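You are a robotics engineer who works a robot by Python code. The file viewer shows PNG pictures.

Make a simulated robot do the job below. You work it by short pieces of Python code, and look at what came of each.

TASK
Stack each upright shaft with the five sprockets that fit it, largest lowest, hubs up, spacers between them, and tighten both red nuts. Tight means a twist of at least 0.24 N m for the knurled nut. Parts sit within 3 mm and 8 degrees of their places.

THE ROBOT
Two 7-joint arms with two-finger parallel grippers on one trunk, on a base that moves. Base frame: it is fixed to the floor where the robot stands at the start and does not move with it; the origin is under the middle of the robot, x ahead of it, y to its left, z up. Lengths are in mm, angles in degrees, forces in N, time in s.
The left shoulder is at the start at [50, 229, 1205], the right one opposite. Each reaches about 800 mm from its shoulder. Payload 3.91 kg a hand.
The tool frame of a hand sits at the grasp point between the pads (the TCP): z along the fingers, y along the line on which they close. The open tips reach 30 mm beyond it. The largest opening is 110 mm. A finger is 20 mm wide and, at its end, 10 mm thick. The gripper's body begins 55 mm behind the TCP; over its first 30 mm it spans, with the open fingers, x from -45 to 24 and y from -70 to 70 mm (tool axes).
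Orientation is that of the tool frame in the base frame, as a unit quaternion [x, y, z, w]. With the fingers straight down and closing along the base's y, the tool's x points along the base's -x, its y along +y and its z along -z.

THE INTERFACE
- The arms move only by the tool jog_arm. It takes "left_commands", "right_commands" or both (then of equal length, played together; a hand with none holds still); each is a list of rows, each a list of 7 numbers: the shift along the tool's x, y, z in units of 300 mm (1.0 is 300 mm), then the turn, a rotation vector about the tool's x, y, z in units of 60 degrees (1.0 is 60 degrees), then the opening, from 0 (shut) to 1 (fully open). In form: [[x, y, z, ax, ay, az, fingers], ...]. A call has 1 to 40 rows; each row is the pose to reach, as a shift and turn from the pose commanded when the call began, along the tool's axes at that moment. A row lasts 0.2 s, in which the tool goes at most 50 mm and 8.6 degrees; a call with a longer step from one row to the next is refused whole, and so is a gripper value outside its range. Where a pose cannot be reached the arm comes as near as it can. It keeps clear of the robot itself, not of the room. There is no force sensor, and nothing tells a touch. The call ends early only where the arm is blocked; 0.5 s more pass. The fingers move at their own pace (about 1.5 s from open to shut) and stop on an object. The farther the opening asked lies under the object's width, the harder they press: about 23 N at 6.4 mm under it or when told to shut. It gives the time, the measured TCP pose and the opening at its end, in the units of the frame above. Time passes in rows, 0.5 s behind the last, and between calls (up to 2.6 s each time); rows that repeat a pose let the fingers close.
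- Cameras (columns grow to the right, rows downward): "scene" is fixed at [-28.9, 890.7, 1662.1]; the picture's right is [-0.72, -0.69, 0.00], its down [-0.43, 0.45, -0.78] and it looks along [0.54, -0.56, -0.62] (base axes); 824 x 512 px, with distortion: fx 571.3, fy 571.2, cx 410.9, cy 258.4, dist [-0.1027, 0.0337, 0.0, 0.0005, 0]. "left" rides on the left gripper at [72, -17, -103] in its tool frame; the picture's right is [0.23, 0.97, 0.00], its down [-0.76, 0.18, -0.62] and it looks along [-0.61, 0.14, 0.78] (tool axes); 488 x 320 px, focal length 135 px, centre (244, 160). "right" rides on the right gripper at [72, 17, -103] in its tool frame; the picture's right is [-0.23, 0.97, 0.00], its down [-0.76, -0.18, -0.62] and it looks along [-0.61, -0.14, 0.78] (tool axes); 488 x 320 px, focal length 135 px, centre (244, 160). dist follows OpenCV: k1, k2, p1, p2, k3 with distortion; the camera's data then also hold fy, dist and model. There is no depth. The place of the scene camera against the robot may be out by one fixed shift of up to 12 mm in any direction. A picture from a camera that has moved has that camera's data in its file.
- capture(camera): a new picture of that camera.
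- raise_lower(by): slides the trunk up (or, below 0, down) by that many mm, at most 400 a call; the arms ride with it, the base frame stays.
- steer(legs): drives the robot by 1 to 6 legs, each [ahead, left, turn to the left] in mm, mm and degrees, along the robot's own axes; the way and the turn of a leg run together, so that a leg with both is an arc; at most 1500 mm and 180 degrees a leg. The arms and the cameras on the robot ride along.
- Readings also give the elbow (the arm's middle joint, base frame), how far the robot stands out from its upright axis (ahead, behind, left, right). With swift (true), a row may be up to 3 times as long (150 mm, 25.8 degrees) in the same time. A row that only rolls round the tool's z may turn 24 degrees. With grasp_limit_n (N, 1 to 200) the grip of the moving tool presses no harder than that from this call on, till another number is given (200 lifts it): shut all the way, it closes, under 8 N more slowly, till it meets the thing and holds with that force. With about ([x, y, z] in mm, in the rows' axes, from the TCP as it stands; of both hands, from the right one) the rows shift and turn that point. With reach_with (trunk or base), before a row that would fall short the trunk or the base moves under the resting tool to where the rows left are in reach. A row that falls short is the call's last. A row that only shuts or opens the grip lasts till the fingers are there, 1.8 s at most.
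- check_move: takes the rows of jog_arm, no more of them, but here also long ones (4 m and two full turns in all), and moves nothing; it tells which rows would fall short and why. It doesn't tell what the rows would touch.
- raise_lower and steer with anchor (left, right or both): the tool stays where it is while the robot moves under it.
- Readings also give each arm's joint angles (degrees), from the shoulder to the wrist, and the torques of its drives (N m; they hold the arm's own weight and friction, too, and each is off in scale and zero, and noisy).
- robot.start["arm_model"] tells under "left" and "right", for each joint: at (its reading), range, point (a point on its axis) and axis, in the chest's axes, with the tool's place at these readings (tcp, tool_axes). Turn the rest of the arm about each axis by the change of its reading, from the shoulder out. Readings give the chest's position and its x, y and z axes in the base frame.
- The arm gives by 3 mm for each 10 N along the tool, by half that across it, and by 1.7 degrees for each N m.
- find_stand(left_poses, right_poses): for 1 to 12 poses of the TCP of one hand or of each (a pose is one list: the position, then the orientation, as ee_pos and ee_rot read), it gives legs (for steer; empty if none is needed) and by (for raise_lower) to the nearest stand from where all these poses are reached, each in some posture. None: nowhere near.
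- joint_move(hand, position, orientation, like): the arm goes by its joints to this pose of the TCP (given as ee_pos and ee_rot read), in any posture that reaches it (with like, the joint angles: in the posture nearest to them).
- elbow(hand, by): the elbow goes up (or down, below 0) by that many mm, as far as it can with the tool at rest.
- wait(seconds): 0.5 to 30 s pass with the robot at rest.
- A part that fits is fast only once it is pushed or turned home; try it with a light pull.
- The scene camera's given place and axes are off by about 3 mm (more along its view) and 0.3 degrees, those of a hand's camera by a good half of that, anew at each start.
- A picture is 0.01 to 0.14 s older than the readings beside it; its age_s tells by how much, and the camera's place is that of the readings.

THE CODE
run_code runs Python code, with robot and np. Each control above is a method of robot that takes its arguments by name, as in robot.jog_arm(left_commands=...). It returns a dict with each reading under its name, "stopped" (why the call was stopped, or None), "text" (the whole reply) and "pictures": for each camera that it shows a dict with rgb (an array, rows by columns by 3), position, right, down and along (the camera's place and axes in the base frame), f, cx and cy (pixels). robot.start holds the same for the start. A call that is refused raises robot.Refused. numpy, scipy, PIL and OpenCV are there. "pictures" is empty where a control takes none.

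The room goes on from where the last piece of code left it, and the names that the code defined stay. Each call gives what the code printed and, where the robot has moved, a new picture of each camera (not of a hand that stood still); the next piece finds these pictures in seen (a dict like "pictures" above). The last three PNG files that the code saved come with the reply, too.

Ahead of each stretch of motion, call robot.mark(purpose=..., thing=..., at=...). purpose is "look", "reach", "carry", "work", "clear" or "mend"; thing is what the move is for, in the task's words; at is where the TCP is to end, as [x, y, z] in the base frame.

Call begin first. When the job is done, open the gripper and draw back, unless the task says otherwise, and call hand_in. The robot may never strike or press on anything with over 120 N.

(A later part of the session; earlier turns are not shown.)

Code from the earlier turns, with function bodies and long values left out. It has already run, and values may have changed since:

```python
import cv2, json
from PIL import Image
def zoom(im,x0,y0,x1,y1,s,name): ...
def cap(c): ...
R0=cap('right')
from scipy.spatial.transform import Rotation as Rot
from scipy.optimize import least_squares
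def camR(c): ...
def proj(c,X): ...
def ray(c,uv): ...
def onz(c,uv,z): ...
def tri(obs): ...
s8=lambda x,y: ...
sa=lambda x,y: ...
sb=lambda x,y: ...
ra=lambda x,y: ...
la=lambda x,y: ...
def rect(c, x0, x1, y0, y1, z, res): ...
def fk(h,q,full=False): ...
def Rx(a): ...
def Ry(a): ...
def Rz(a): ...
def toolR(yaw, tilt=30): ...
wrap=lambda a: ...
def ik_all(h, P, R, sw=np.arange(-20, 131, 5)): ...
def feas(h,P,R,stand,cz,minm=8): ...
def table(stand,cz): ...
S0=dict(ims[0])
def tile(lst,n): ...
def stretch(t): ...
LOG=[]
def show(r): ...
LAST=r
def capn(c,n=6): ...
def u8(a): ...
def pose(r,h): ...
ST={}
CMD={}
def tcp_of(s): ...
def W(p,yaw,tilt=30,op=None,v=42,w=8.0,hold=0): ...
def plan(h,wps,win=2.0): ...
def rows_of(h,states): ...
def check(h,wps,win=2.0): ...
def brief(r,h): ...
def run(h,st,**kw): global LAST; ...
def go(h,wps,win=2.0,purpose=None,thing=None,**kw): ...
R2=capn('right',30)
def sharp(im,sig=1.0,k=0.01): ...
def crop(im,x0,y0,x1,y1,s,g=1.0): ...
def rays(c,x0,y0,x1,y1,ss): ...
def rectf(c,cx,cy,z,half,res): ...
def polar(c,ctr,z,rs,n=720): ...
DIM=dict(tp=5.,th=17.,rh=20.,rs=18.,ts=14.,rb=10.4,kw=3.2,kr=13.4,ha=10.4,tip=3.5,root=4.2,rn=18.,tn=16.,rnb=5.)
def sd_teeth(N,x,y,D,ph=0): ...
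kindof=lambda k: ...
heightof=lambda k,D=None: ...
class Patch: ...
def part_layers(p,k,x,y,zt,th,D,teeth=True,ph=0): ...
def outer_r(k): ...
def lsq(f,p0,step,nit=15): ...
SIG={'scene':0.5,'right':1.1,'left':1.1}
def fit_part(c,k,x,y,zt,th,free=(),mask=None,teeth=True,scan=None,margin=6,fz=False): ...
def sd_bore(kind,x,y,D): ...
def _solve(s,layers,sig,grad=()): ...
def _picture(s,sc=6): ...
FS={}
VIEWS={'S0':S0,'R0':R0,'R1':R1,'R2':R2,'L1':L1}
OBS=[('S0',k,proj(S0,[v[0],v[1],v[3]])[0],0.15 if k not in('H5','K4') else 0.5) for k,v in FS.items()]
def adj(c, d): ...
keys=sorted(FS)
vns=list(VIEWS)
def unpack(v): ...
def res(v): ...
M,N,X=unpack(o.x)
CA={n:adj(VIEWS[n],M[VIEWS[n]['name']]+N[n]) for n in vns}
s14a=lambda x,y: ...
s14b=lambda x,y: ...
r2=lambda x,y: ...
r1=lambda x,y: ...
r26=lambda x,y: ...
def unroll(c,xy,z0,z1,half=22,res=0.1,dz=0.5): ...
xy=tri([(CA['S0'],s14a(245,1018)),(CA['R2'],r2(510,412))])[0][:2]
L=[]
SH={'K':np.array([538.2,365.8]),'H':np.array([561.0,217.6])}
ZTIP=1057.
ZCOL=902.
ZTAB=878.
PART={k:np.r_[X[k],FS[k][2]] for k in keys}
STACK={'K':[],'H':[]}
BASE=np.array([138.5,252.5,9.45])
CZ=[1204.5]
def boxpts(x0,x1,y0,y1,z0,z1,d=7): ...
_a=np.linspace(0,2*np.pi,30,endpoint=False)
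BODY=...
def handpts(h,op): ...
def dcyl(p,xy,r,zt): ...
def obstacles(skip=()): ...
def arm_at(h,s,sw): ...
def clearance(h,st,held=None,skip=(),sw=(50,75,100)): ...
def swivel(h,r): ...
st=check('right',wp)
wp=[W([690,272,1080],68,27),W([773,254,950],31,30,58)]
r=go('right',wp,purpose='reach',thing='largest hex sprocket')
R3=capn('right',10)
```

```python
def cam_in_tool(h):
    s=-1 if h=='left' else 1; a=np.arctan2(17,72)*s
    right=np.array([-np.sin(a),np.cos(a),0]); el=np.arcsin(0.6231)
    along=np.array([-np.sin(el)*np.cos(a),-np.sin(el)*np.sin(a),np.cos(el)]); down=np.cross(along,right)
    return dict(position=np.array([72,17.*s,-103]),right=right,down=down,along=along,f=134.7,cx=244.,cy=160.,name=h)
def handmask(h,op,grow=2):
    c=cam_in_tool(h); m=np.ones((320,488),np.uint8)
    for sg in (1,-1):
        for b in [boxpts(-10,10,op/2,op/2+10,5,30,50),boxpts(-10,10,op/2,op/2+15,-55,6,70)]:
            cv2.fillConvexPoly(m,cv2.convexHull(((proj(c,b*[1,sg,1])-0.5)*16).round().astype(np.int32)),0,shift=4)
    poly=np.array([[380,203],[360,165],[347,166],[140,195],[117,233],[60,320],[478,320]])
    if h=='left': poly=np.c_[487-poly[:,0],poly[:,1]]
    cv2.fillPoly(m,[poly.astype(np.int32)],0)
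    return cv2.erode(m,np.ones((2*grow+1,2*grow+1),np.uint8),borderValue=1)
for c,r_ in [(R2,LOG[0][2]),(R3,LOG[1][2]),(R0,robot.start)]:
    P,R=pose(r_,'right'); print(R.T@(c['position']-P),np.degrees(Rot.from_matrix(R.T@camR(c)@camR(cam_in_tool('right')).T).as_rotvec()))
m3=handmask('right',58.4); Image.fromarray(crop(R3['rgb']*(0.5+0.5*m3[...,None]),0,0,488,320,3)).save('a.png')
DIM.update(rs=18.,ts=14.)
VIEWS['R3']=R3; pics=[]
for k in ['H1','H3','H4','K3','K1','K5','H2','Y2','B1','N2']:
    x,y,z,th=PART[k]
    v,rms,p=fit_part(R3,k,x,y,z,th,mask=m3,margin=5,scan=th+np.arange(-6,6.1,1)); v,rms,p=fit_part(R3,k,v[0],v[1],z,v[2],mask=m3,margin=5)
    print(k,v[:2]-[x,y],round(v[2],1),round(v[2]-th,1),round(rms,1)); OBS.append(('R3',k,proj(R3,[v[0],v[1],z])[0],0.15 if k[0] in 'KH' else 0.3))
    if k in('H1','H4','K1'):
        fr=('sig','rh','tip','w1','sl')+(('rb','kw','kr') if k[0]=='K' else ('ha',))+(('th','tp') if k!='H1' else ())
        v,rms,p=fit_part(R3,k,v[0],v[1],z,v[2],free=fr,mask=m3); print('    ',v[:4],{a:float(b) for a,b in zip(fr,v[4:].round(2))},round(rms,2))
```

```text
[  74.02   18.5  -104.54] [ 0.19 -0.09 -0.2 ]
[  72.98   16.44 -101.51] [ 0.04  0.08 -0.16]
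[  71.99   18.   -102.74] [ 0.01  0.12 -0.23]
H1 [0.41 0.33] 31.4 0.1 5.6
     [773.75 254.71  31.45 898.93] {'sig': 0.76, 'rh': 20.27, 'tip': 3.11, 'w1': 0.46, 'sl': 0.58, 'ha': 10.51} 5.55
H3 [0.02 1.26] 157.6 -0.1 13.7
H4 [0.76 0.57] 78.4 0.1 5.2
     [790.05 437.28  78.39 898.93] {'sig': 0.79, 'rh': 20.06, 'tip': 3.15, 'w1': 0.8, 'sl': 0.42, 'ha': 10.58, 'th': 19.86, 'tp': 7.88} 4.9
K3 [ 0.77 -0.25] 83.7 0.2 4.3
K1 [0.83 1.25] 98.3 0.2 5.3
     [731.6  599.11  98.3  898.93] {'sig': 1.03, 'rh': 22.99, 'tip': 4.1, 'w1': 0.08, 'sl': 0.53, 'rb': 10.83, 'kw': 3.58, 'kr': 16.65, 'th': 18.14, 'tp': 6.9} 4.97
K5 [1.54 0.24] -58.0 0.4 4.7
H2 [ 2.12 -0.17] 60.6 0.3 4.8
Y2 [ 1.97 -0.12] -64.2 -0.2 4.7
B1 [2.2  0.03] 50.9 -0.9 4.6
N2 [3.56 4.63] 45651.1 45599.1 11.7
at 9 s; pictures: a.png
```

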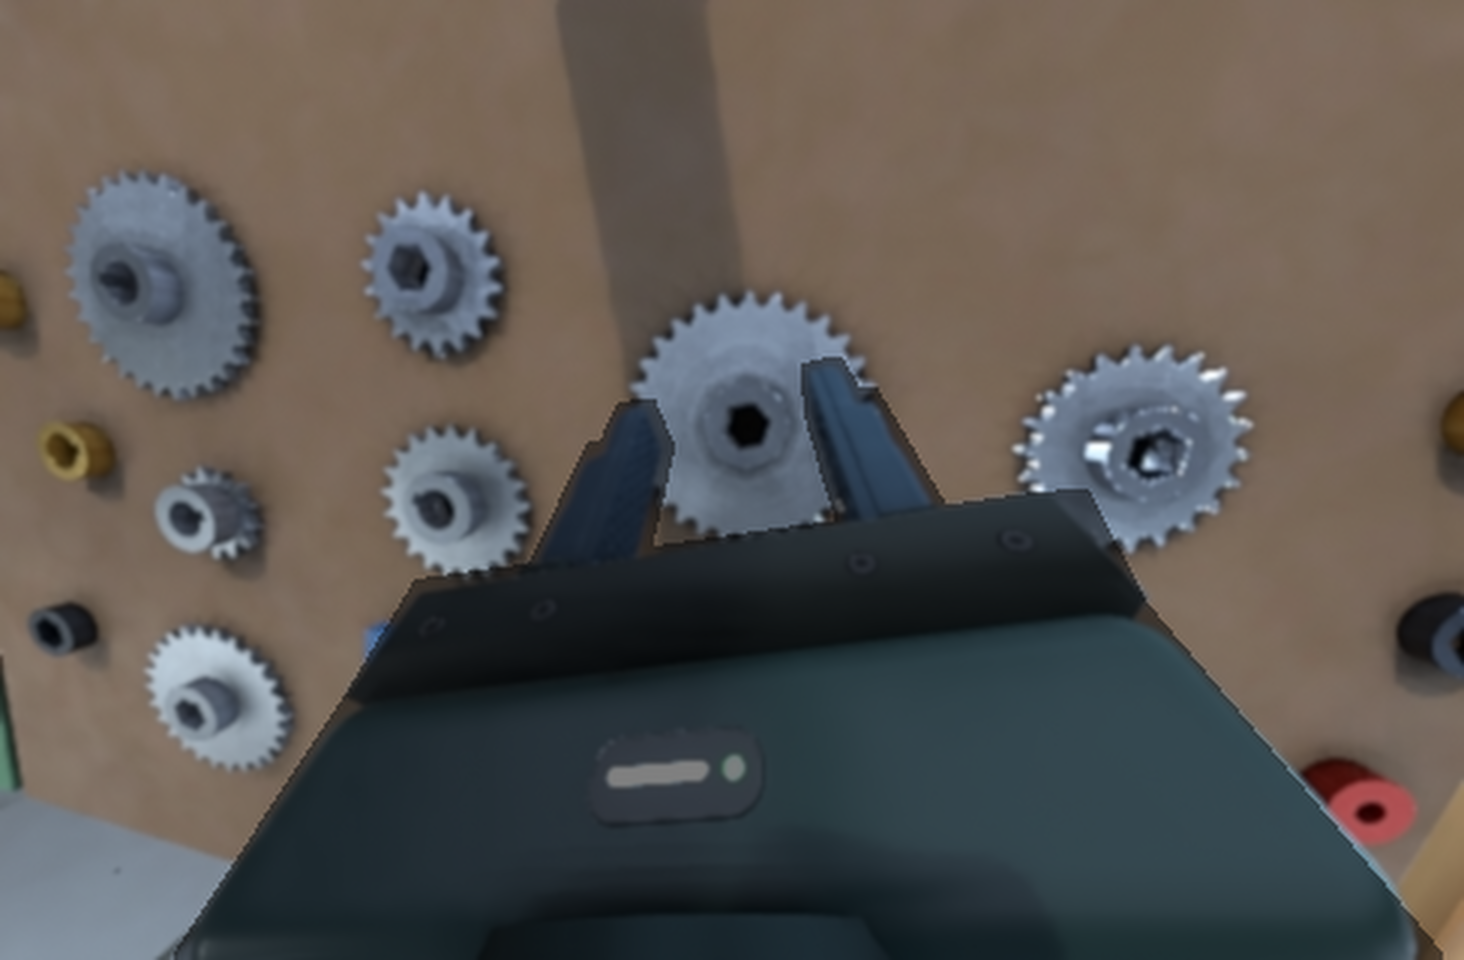

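```python
DIM.update(tip=3.2,w1=0.6,sl=0.48,ha=10.55)
pics=[]
for c,k,z in [(R3,'Y2',None),(R3,'B1',None),(S0,'Y1',883),(S0,'Y2',883),(S0,'B1',883),(S0,'Y3',883),(S0,'N2',885),(R3,'N2',None),(R3,'K5',None),(S0,'K5',885),(S0,'H2',885),(R3,'K3',None)]:
    x,y,zz,th=PART[k] if z is None else FS[k][[0,1,3,2]]
    fr={'Y':('ts','rs','rb','kw','kr'),'B':('ts','rs','ha'),'N':('tn','rn','rnb'),'K':('th','tp','rh'),'H':('th','tp','rh')}[k[0]]
    v,rms,p=fit_part(c,k,x,y,zz,th,free=fr,mask=m3 if c is R3 else None); print(c['name'],k,v[:4],{a:float(b) for a,b in zip(fr,v[4:].round(2))},round(rms,2))
    pics.append(cv2.resize(p.picture(6),(720,200)))
Image.fromarray(tile(pics,2)).save('a.png')
```

```text
right Y2 [615.91 648.62 508.18 893.11] {'ts': 9.86, 'rs': 18.21, 'rb': 11.1, 'kw': 7.96, 'kr': 5.51} 4.39
right B1 [480.65 656.48  51.35 893.11] {'ts': 11.2, 'rs': 17.67, 'ha': 10.79} 2.51
scene Y1 [690.8  720.06 156.98 883.  ] {'ts': 15.71, 'rs': 17.59, 'rb': 11.6, 'kw': 3.78, 'kr': 14.85} 5.85
scene Y2 [616.65 653.07 -63.67 883.  ] {'ts': 15.97, 'rs': 17.56, 'rb': 11.69, 'kw': 4.0, 'kr': 15.07} 5.57
scene B1 [481.32 660.84  51.61 883.  ] {'ts': 13.04, 'rs': 17.7, 'ha': 10.99} 3.92
scene Y3 [426.25 209.96 140.47 883.  ] {'ts': 12.38, 'rs': 17.85, 'rb': 11.66, 'kw': 3.13, 'kr': 14.54} 4.1
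scene N2 [  702.12   -78.9  -5690.61   885.  ] {'tn': 13.42, 'rn': 17.25, 'rnb': 6.16} 3.35
right N2 [ 704.16  -79.33 1725.95  897.06] {'tn': 13.27, 'rn': 16.92, 'rnb': 6.09} 8.86
right K5 [609.64 550.29 -57.99 898.93] {'th': 17.82, 'tp': 5.74, 'rh': 19.9} 4.58
scene K5 [613.49 552.97 -58.42 885.  ] {'th': 20.55, 'tp': 8.61, 'rh': 19.69} 6.86
scene H2 [477.1  538.05 171.03 885.  ] {'th': 20.14, 'tp': 7.97, 'rh': 19.87} 7.96
right K3 [674.76 397.81  83.71 898.93] {'th': 18.95, 'tp': 6.77, 'rh': 20.26} 4.13
at 9 s; pictures: a.png
```

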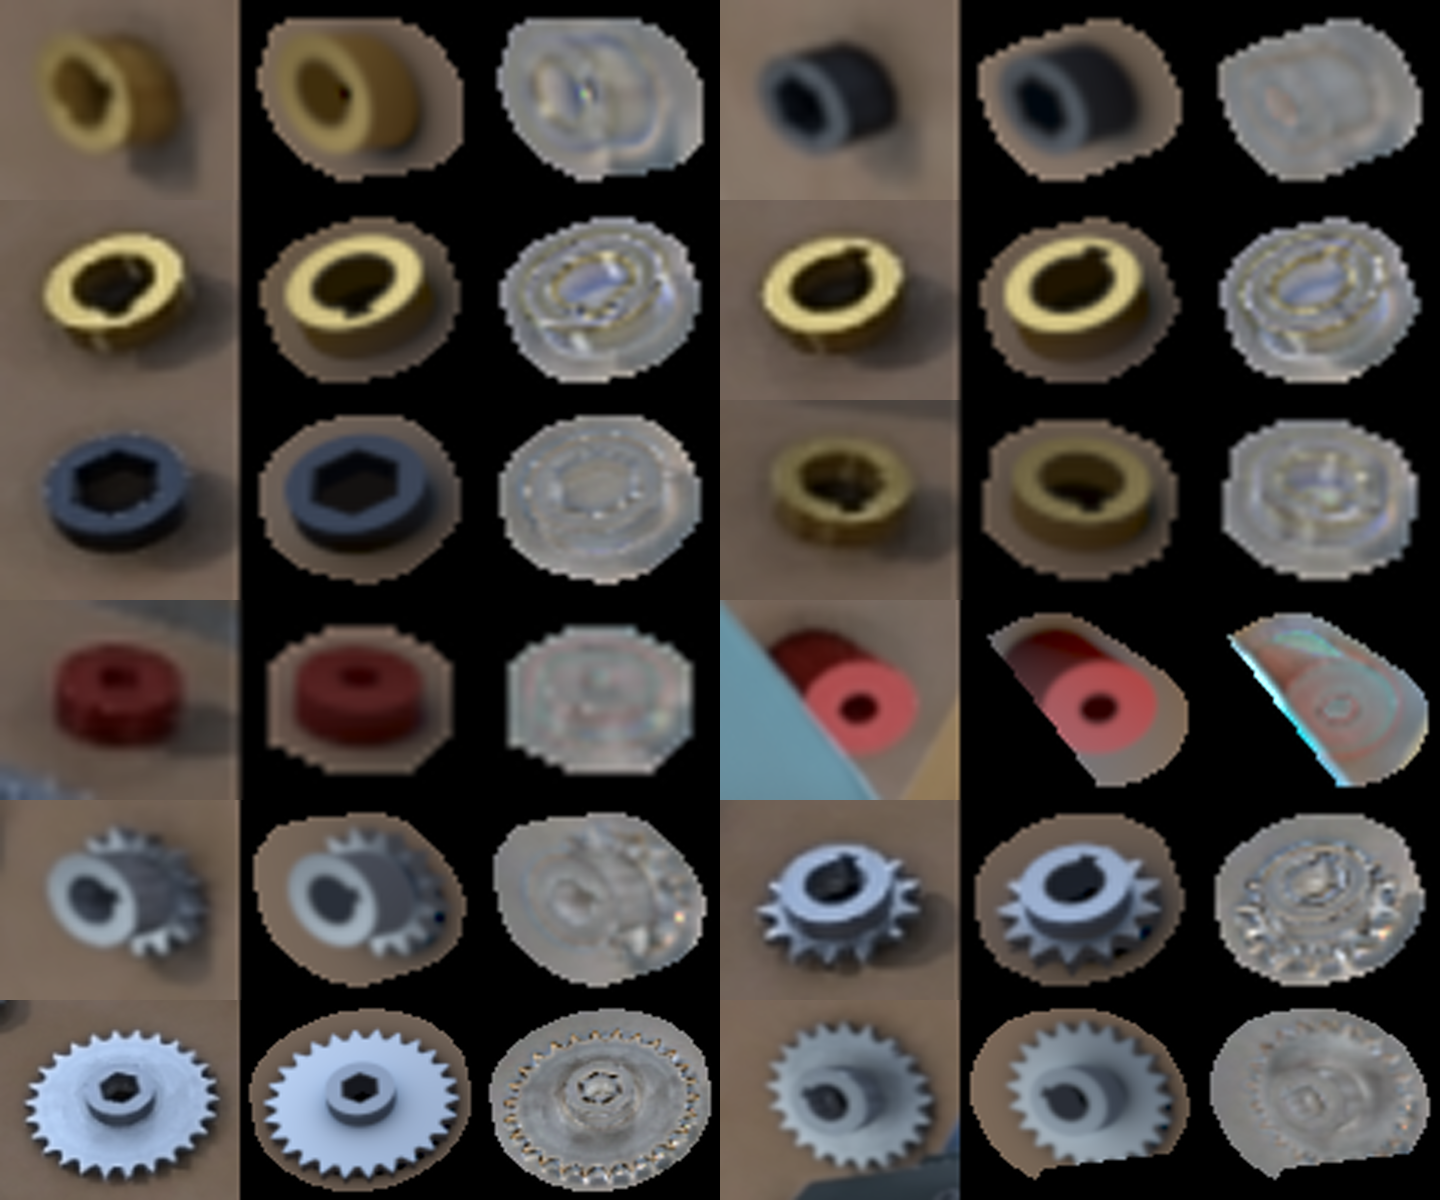

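```python
DIM.update(th=18.3,tp=6.3,ts=12.,rs=17.7,tn=13.5,rn=17.,rnb=6.1,rb=11.55,kw=3.6,kr=14.8,ha=10.6)
def fit_part(c,k,x,y,zt,th,free=(),mask=None,teeth=True,scan=None,margin=6,fz=False):
    p=Patch(c,np.array([x,y,zt]),(outer_r(k) if teeth else 20)+margin,mask=mask,zs=(0,-heightof(k)))
    def f(v):
        D=dict(DIM); D.update(zip(free,v[4:])); 
        L,g=part_layers(p,k,v[0],v[1],v[3] if fz else zt,v[2],D,teeth,D.get('ph',0))
        return np.r_[p.solve(L,D.get('sig',SIG[c['name']]),g),0 if fz else v[3]-zt,(v[2]-th)*(1 if k[0]=='N' else 0)]
    dflt=dict(DIM,sig=SIG[c['name']],ph=0)
    v=np.r_[x,y,th,zt,[dflt[n] for n in free]]; step=np.r_[.15,.15,.3,.3,[0.003 if n=='ph' else 0.02 if n in('sig','sl') else .1 for n in free]]
    if scan is not None:
        cs=[np.sum(f(np.r_[v[:2],a,v[3:]])**2) for a in scan]; v[2]=scan[int(np.argmin(cs))]
    v,rms=lsq(f,v,step); return v,rms,p
OPEN={'R0':110,'R1':110,'R2':60,'R3':58.4,'L1':110}
SEL={'S0':[k for k in keys if k not in('N1',)],'R0':['H2','K2','K5','B1','Y1','Y2','B2','B3'],'R1':['H2','K2','B1','B2','B3','Y3','N1','N2'],'R2':['K3','H4','H1','H2'],'R3':['H1','H3','H4','K3','K1','K5','H2','Y2','B1'],'L1':['H2','B2','Y3','K4','K5','Y2','B1']}
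OBS=[]; CA['R3']=adj(R3,M['right'])
for vn,ks in SEL.items():
    c=CA[vn]; mask=handmask(c['name'],OPEN[vn]) if vn!='S0' else None; line=vn
    for k in ks:
        x,y,z,th=PART[k]
        if vn=='S0':
            mask=np.ones(S0['rgb'].shape[:2],np.uint8)
            if k=='H5': mask[:,:438]=0
        v,rms,p=fit_part(c,k,x,y,z,th,mask=mask,margin=5)
        line+=' | %s %.1f %.1f %.1f'%(k,v[0]-x,v[1]-y,rms); OBS.append((vn,k,proj(c,[v[0],v[1],z])[0],(0.12 if vn in('R2','R3','S0') else 0.2)*(1 if k[0] in 'KH' and k not in('H5','K4') else 2)))
    print(line)
vns=list(VIEWS)
def res(v):
    M,N,X=unpack(v); C={n:adj(VIEWS[n],M[VIEWS[n]['name']]+N[n]) for n in vns}
    r=[(proj(C[n],X[k])[0]-uv)/s for n,k,uv,s in OBS]
    r+=[M['scene']/[7,7,7,.3,.3,.3],M['right']/[1.2,1.2,1.5,.2,.2,.2],M['left']/[1.2,1.2,1.5,.2,.2,.2]]+[N[n]/([.8,.8,.8,.1,.1,.1] if n[0]!='S' else [1e-3]*6) for n in vns]
    return np.concatenate(r)
v0=np.r_[M['scene'],np.zeros(12),898,892,894,np.zeros(6*len(vns)),np.concatenate([PART[k][:2] for k in keys])]
o=least_squares(res,v0,loss='soft_l1'); M,N,X=unpack(o.x); sd=np.sqrt(np.diag(np.linalg.inv(o.jac.T@o.jac)))
print(M,N,o.x[18:21],sd[:21],np.sqrt(np.mean(o.fun**2)))
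CA={n:adj(VIEWS[n],M[VIEWS[n]['name']]+N[n]) for n in vns}
for k in keys: PART[k][:3]=X[k]; print(k,PART[k])
print('K collar',tri([(CA['S0'],s14a(245,1018)),(CA['R2'],r2(510,412)),(CA['R1'],r1(765,322)),(CA['R0'],ra(838,391))]))
print('K tip',tri([(CA['S0'],s14a(211,118)),(CA['R2'],r2(135,178))]))
print('H collar',tri([(CA['S0'],s14b(665,990)),(CA['R2'],r26(598,786)),(CA['R1'],r1(547,370))]))
print('H tip',tri([(CA['S0'],s14b(684,120)),(CA['R1'],r1(505,508))]))
```

```text
S0 | B1 -0.0 0.2 3.6 | B2 -0.2 0.9 2.6 | B3 -0.2 0.1 2.2 | B4 0.1 0.3 2.8 | H1 -0.2 0.2 8.1 | H2 -0.0 0.1 8.1 | H3 -0.3 0.2 13.3 | H4 -0.1 0.2 8.6 | H5 0.2 -0.3 5.1 | K1 -0.2 0.1 8.3 | K2 0.0 0.3 5.0 | K3 -0.4 -0.2 7.6 | K4 -1.5 0.7 9.4 | K5 -0.3 0.2 7.2 | N2 0.3 0.3 3.3 | Y1 -0.0 0.0 6.0 | Y2 -0.1 0.1 5.9 | Y3 -0.1 0.3 4.0 | Y4 -0.2 0.3 4.3
R0 | H2 0.1 0.4 4.2 | K2 -0.4 0.5 4.8 | K5 -1.1 0.5 4.0 | B1 -0.2 -0.0 2.7 | Y1 -0.5 -0.2 2.6 | Y2 -1.0 -1.7 3.5 | B2 -0.0 0.1 2.5 | B3 1.0 0.0 2.2
R1 | H2 0.3 0.4 3.8 | K2 -0.2 -0.5 2.9 | B1 0.1 0.1 2.3 | B2 0.1 0.4 2.3 | B3 0.1 0.8 1.9 | Y3 -0.2 -1.1 2.6 | N1 4.7 -4.1 2.0 | N2 -0.3 0.4 1.7
R2 | K3 -0.4 -0.4 4.2 | H4 0.0 -0.1 4.5 | H1 -0.8 -0.4 5.6 | H2 0.5 0.9 4.0
R3 | H1 -0.1 0.0 5.5 | H3 -0.8 1.7 13.4 | H4 0.4 -1.1 5.0 | K3 1.0 -1.2 4.2 | K1 1.1 -2.3 5.6 | K5 2.5 -1.8 4.7 | H2 3.7 -1.7 4.5 | Y2 3.3 -3.4 4.3 | B1 4.5 -2.8 2.1
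L1 | H2 0.2 -0.2 4.4 | B2 1.0 -0.2 1.8 | Y3 0.6 -0.4 3.8 | K4 0.8 -0.1 6.3 | K5 0.3 0.5 3.1 | Y2 0.3 -0.0 2.0 | B1 -1.3 -0.6 1.7
{'scene': array([ 3.78, -5.11, -8.11,  0.21,  0.05, -0.02]), 'right': array([-0.41, -0.32,  0.59, -0.21,  0.12,  0.05]), 'left': array([ 0.11,  0.01, -0.29,  0.04, -0.03,  0.08])} {'S0': array([ 0., -0., -0.,  0.,  0., -0.]), 'R0': array([-0.27,  0.02, -0.12, -0.  , -0.02,  0.05]), 'R1': array([ 0.05, -0.04,  0.62, -0.01,  0.  ,  0.03]), 'R2': array([ 0.13, -0.43,  0.46, -0.01,  0.03, -0.03]), 'L1': array([ 0.05,  0.  , -0.08,  0.01, -0.01,  0.02]), 'R3': array([-0.09,  0.28, -0.96, -0.02,  0.01, -0.03])} [898.42 892.23 897.33] [2.54 2.3  2.6  0.09 0.12 0.1  0.72 0.9  1.26 0.09 0.08 0.12 1.09 1.1  1.33 0.14 0.13 0.15 1.69 1.72 7.59] 0.3199074887521432
B1 [478.64 657.64 892.23  51.82]
B2 [547.56  78.01 892.23  37.92]
B3 [443.78  92.41 892.23   2.71]
B4 [794.72 -80.5  892.23  25.74]
H1 [773.04 254.54 898.42  31.3 ]
H2 [471.94 536.1  898.42  60.3 ]
H3 [821.21  84.17 898.42 157.66]
H4 [789.33 437.39 898.42  78.31]
H5 [646.25  99.13 898.42 112.49]
K1 [730.6  600.17 898.42  98.15]
K2 [519.21 -47.91 898.42  62.9 ]
K3 [673.75 398.05 898.42  83.5 ]
K4 [683.96  -5.98 898.42 193.  ]
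K5 [608.41 550.78 898.42 -58.39]
N1 [659.54 262.97 897.33   0.  ]
N2 [699.56 -83.52 897.33  52.  ]
Y1 [688.85 716.59 892.23 157.5 ]
Y2 [614.76 649.3  892.23 -63.97]
Y3 [424.15 204.46 892.23 142.02]
Y4 [883.9  -43.41 892.23 110.23]
K collar (array([539.39, 365.79, 901.08]), [[-0.3, -0.1], [-0.4, -0.3], [-0.2, 0.4], [-0.2, -0.3]])
K tip (array([ 538.18,  366.06, 1057.84]), [[0.0, -0.0], [0.0, -0.1]])
H collar (array([561.61, 217.74, 902.51]), [[-0.2, -0.3], [0.1, 0.4], [0.2, -0.4]])
H tip (array([ 561.4 ,  217.19, 1056.13]), [[0.3, 0.4], [0.1, 0.4]])
at 9 s; pictures: none, as the robot has not moved
```

```python
MOUNT={'right':M['right'].copy(),'left':M['left'].copy()}; SCN=M['scene'].copy()
SH={'K':np.array([538.6,365.9]),'H':np.array([561.4,217.4])}
def cam_cmd(h,img=None,state=None):
    P,R=CMD[h] if state is None else tcp_of(state); c=cam_in_tool(h)
    d=dict(c,position=P+R@c['position'],right=R@c['right'],down=R@c['down'],along=R@c['along'])
    d=adj(d,MOUNT[h])
    if img is not None: d['rgb']=img['rgb']
    return d
SHOTS=[]
def shot(h,n=8):
    im=capn(h,n); c=cam_cmd(h,im); c['op']=LAST[h+'_gripper_width']; c['state']=ST[h].copy(); c['raw']=im
    P,R=CMD[h]; c['dpos']=im['position']-(P+R@cam_in_tool(h)['position']); SHOTS.append(c); return c
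c=shot('right'); print(c['dpos'], R2['position']-cam_cmd('right',state=LOG[0][1])['position'])
v,rms,p=fit_part(c,'H1',*PART['H1'],mask=handmask('right',c['op'])); print(v,rms)
v2,rms,p=fit_part(c,'H1',*PART['H1'],mask=handmask('right',c['op']),fz=True); print(v2,rms)
zg=899+2.0
r=go('right',[W([v[0],v[1],915],31,v=25),W([v[0],v[1],zg],31,v=10)],win=1.5,purpose='reach',thing='largest hex sprocket')
def grip(h,op,n=1,**kw):
    s=ST[h].copy(); s[5]=op; return run(h,np.array([s]*n),**kw)
r=grip('right',30)
c=shot('right'); print(c['dpos'])
v,rms,p=fit_part(c,'H1',v[0],v[1],899,v[2],mask=handmask('right',c['op']+1)); print(v,rms)
v2,rms,p=fit_part(c,'H1',v[0],v[1],899,v[2],mask=handmask('right',c['op']+1),fz=True); print(v2,rms)
Image.fromarray(crop(c['rgb'],170,70,320,210,8)).save('a.png')
S=capn('scene',3); Image.fromarray(crop(S['rgb'],310,190,400,280,10)).save('b.png')
```

```text
[ 2.34  1.79 -1.99] [-0.26  1.3   2.18]
[771.5  252.3   31.35 898.42] 6.28231922413057
[771.37 252.06  31.33 900.97] 5.983542726377526
right stop None t 10.4 hub [771.93 253.36 901.5 ] err [0.5  1.01 0.51] rot [0.16 0.21 0.04] w 58.4
   q [84.7, 27.5, -104.3, 78.2, -110.7, 47.8, 39.9] elbow [526.7, -43.5, 1172.9] chest [140.3, 253.8, 1204.3] tq [14.89, -0.52, 6.05, 0.57, -0.26, -0.36, -0.04]
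right stop None t 11.2 hub [772.14 253.03 901.49] err [0.7  0.71 0.51] rot [0.05 0.18 0.01] w 40.0
   q [84.7, 27.5, -104.3, 78.2, -110.7, 47.8, 39.9] elbow [526.7, -43.5, 1172.9] chest [140.3, 253.7, 1204.3] tq [14.93, -0.71, 6.11, 1.11, -0.1, -0.36, 0.01]
[1.24 0.69 1.11]
[771.93 253.14  31.32 899.  ] 5.851924803770073
[771.96 253.16  31.32 898.75] 5.87566592511474
at 11 s; pictures: scene, right, a.png, b.png
```

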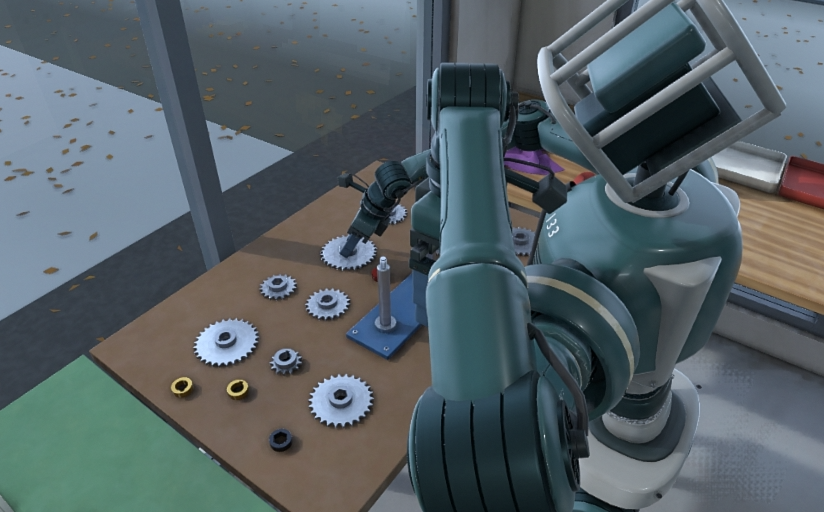

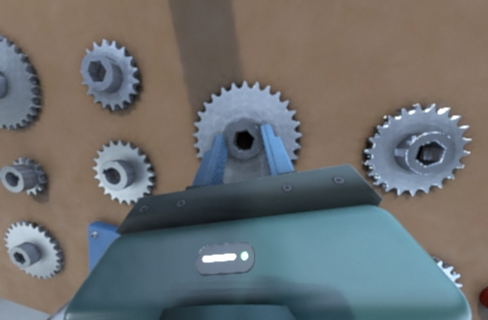

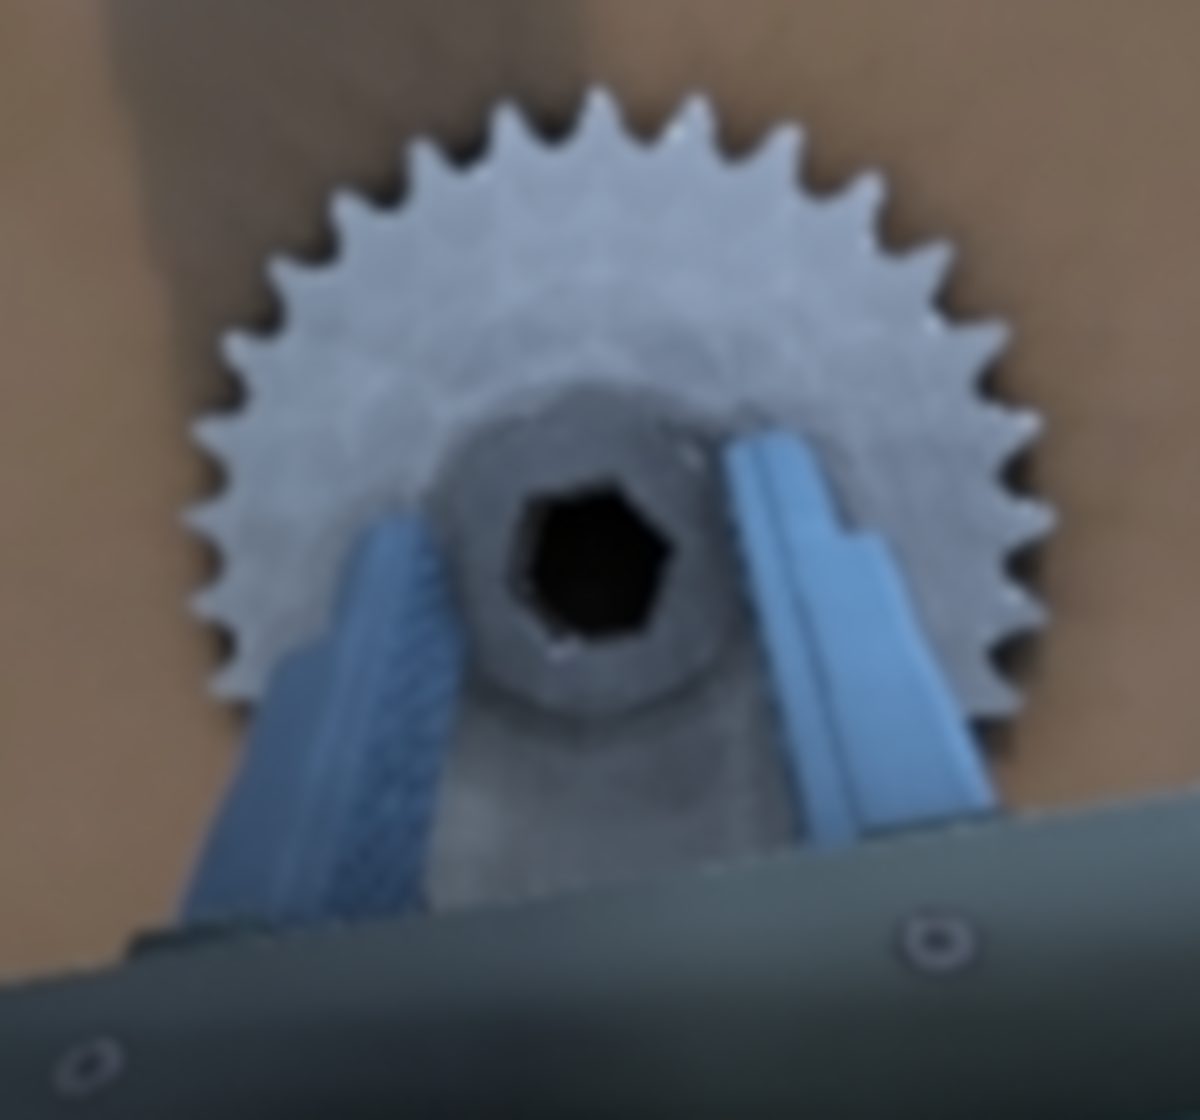

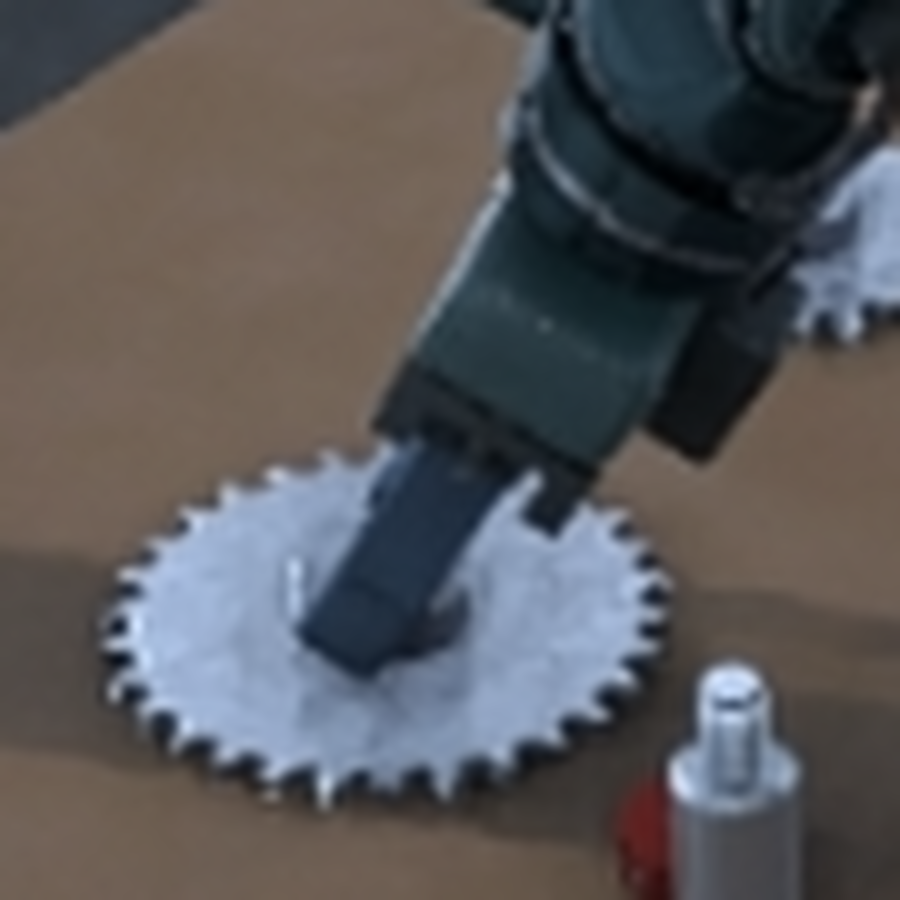

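```python
s=ST['right']
wp=[W(s[:3]+[0,0,30],31,v=20),W([680,236,1098],18),W([560.7,216.5,1100],7.2),W([560.7,216.5,1088],7.2,v=12)]
st=check('right',wp); print(clearance('right',st,held='H1',sw=(70,90,110)))
r=go('right',wp,purpose='carry',thing='largest hex sprocket')
c=shot('right',12); print(c['dpos'])
v2,rms,p=fit_part(c,'H1',561.1,217.3,1086,7.5,mask=handmask('right',c['op']+1),fz=True); print(v2,rms)
Image.fromarray(crop(c['rgb'],170,70,320,210,8)).save('a.png')
Image.fromarray(crop(c['rgb'],222,118,266,162,22,0.7)).save('b.png')
```

```text
12 rows: every row is in reach
{('part', 'studH'): (17, 11), ('fing', 'studH'): (23, 11)}
right stop None t 14.0 hub [ 562.08  217.86 1087.99] err [1.42 1.42 0.01] rot [-0.13  0.14 -0.11] w 40.0
   q [110.2, 37.0, -95.6, 130.0, -103.1, 87.5, 95.7] elbow [495.8, -91.6, 1294.5] chest [140.7, 252.7, 1205.1] tq [12.03, -0.91, 6.85, -1.67, -1.02, 0.17, -0.04]
[1.32 1.82 1.31]
[ 561.39  217.19    7.42 1086.23] 12.686227207043776
at 14 s; pictures: scene, right, a.png, b.png
```

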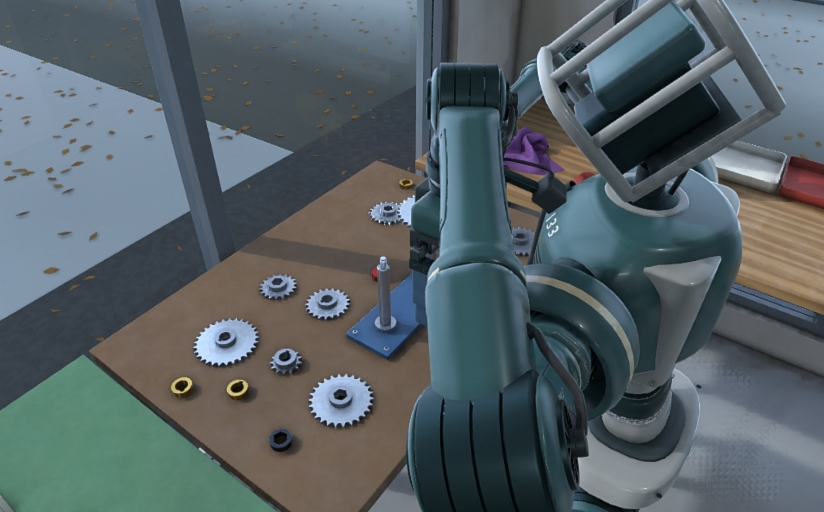

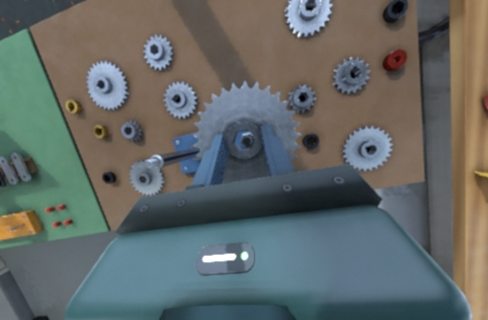

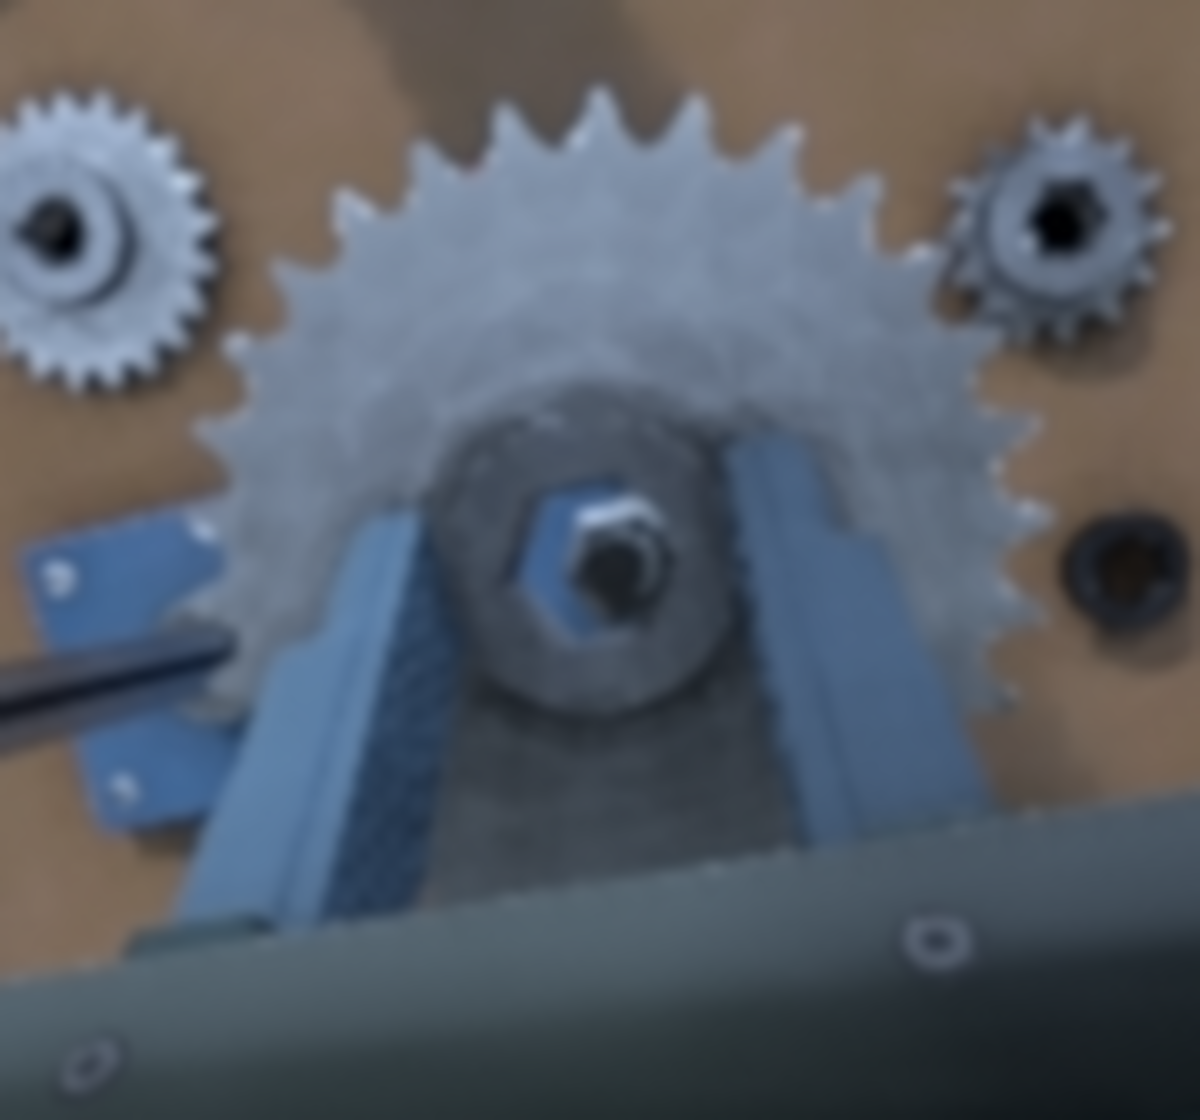

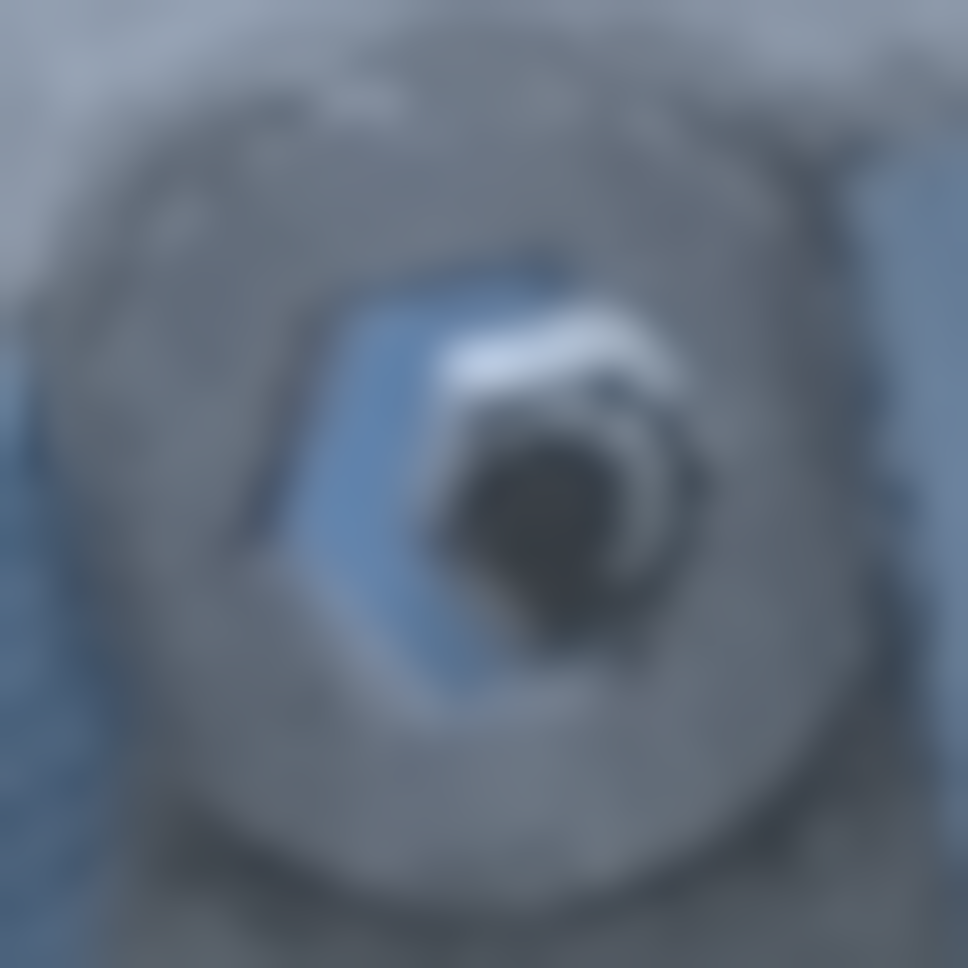

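```python
def outline(kind,xy,z,th,shaft=False):
    if kind=='hex':
        a=np.radians(th+30+60*np.arange(7)); r=(10 if shaft else DIM['ha'])/0.8660254; q=np.c_[r*np.cos(a),r*np.sin(a)]
    elif kind=='key':
        r,w,kr=(11,3,13.7) if shaft else (DIM['rb'],DIM['kw'],DIM['kr']); a0=np.arcsin(w/r); a=np.linspace(a0,2*np.pi-a0,40)
        q=np.vstack([[kr,w],np.c_[r*np.cos(a),r*np.sin(a)],[kr,-w],[kr,w]])@Rz(th)[:2,:2].T
    else:
        a=np.linspace(0,2*np.pi,41); q=kind*np.c_[np.cos(a),np.sin(a)]
    return np.c_[q+xy,np.full(len(q),z)]
def linsharp(im,sig=0.75,k=0.01): return (sharp((np.maximum(im,0)/255)**2.2,sig,k).clip(0,1)**(1/2.2)*255).astype(np.float32)
def overlay(c,ctr,curves,half=18,s=20,g=0.7,sh=True):
    u,v=proj(c,ctr)[0]; x0,y0=int(u-half),int(v-half)
    im=linsharp(c['rgb'],SIG[c['name']],0.02) if sh else c['rgb']
    a=crop(im,x0,y0,x0+2*half,y0+2*half,s,g); b=a.copy()
    for q,col in curves:
        cv2.polylines(b,[(((proj(c,q)-[x0,y0])*s-0.5)*16).astype(np.int32)],False,col,1,cv2.LINE_AA,4)
    return np.hstack([a,b])
CH1=c
sx=np.array([560.7,216.5])
Image.fromarray(overlay(c,[561.4,217.2,1086],[(outline('hex',v2[:2],v2[3],v2[2]),(0,255,0)),(outline('hex',v2[:2],v2[3]-18,v2[2]),(0,128,0)),(outline('hex',sx,1038,7.5,True),(255,0,0)),(outline(5,sx,1057,0),(255,255,0))])).save('a.png')
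cc=dict(c,rgb=linsharp(c['rgb'],0.75,0.01))
t,phi=unroll(cc,SH['K']-[1.0,1.2],870,1080,dz=0.25); print(phi); t=u8(255*(t.clip(0,255)/255)**0.7).copy()
for s_ in range(-20,21,5): cv2.line(t,(220+s_*10,0),(220+s_*10,15),(255,255,0),1)
Image.fromarray(np.hstack([t,crop(cc['rgb'],140,136,210,206,12,0.7)])).save('b.png')
```

```text
-81.07560897253748
at 14 s; pictures: a.png, b.png
```

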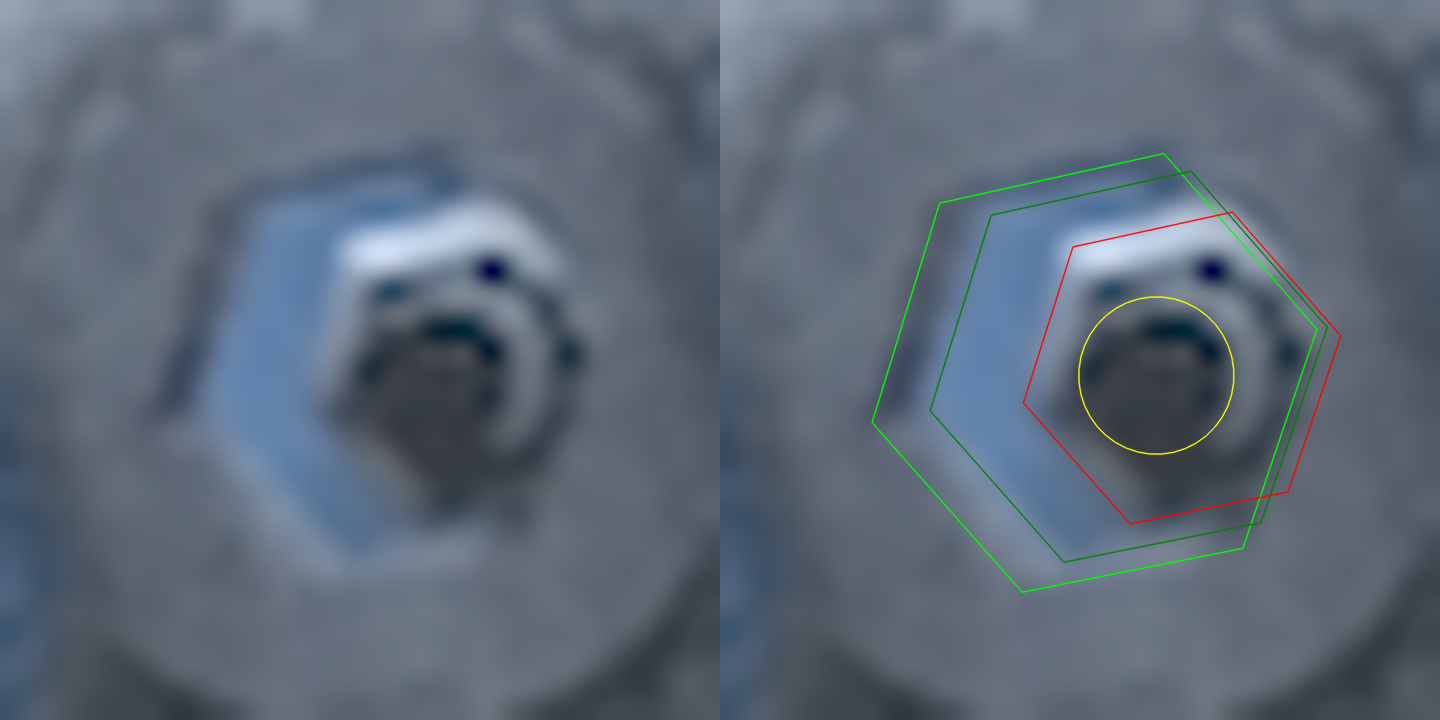

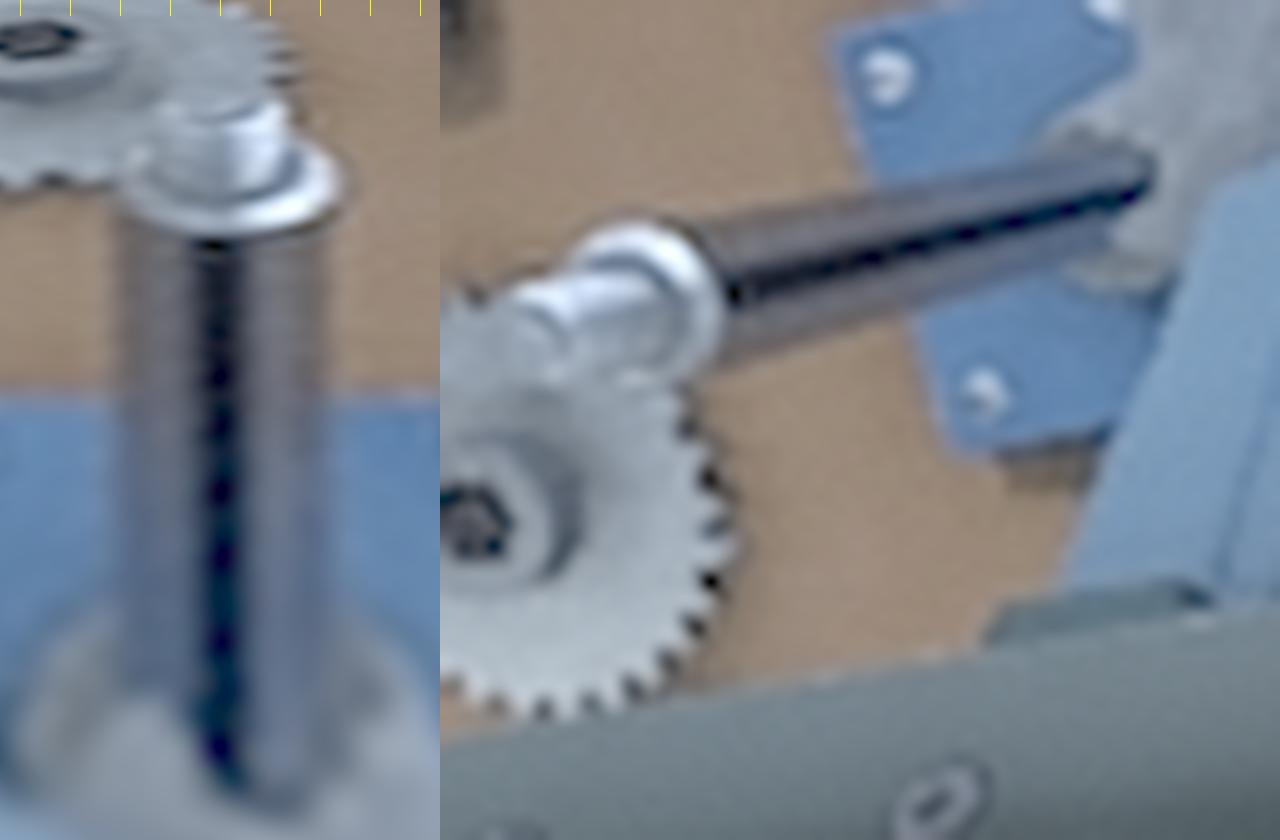

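```python
r=go('right',[W([560.4,216.4,1066],7.4,v=14),W([560.4,216.4,1046],7.4,v=6)],win=1.5,purpose='carry',thing='largest hex sprocket')
c=shot('right',10); print(c['dpos'])
v2,rms,p=fit_part(c,'H1',561.1,217.1,1044,7.5,mask=handmask('right',c['op']+1),fz=True); print(v2,rms)
sx=np.array([561.0,217.1])
Image.fromarray(overlay(c,[561.4,217.2,1044],[(outline('hex',v2[:2],v2[3],v2[2]),(0,255,0)),(outline('hex',sx,1038,7.5,True),(255,0,0)),(outline(5,sx,1057,0),(255,255,0))])).save('a.png')
```

```text
right stop None t 15.6 hub [ 560.21  216.54 1054.48] err [-0.49  0.25  8.31] rot [-0.17 -0.92 -0.34] w 40.0
   q [106.8, 36.5, -99.6, 131.9, -110.2, 85.9, 99.3] elbow [500.6, -93.2, 1276.7] chest [137.5, 253.5, 1204.4] tq [4.93, -2.8, 1.58, 0.38, 0.7, -1.04, 0.01]
[-1.74  1.21 10.41]
[ 560.99  217.29    7.64 1044.81] 10.260192077500076
at 16 s; pictures: scene, right, a.png
```

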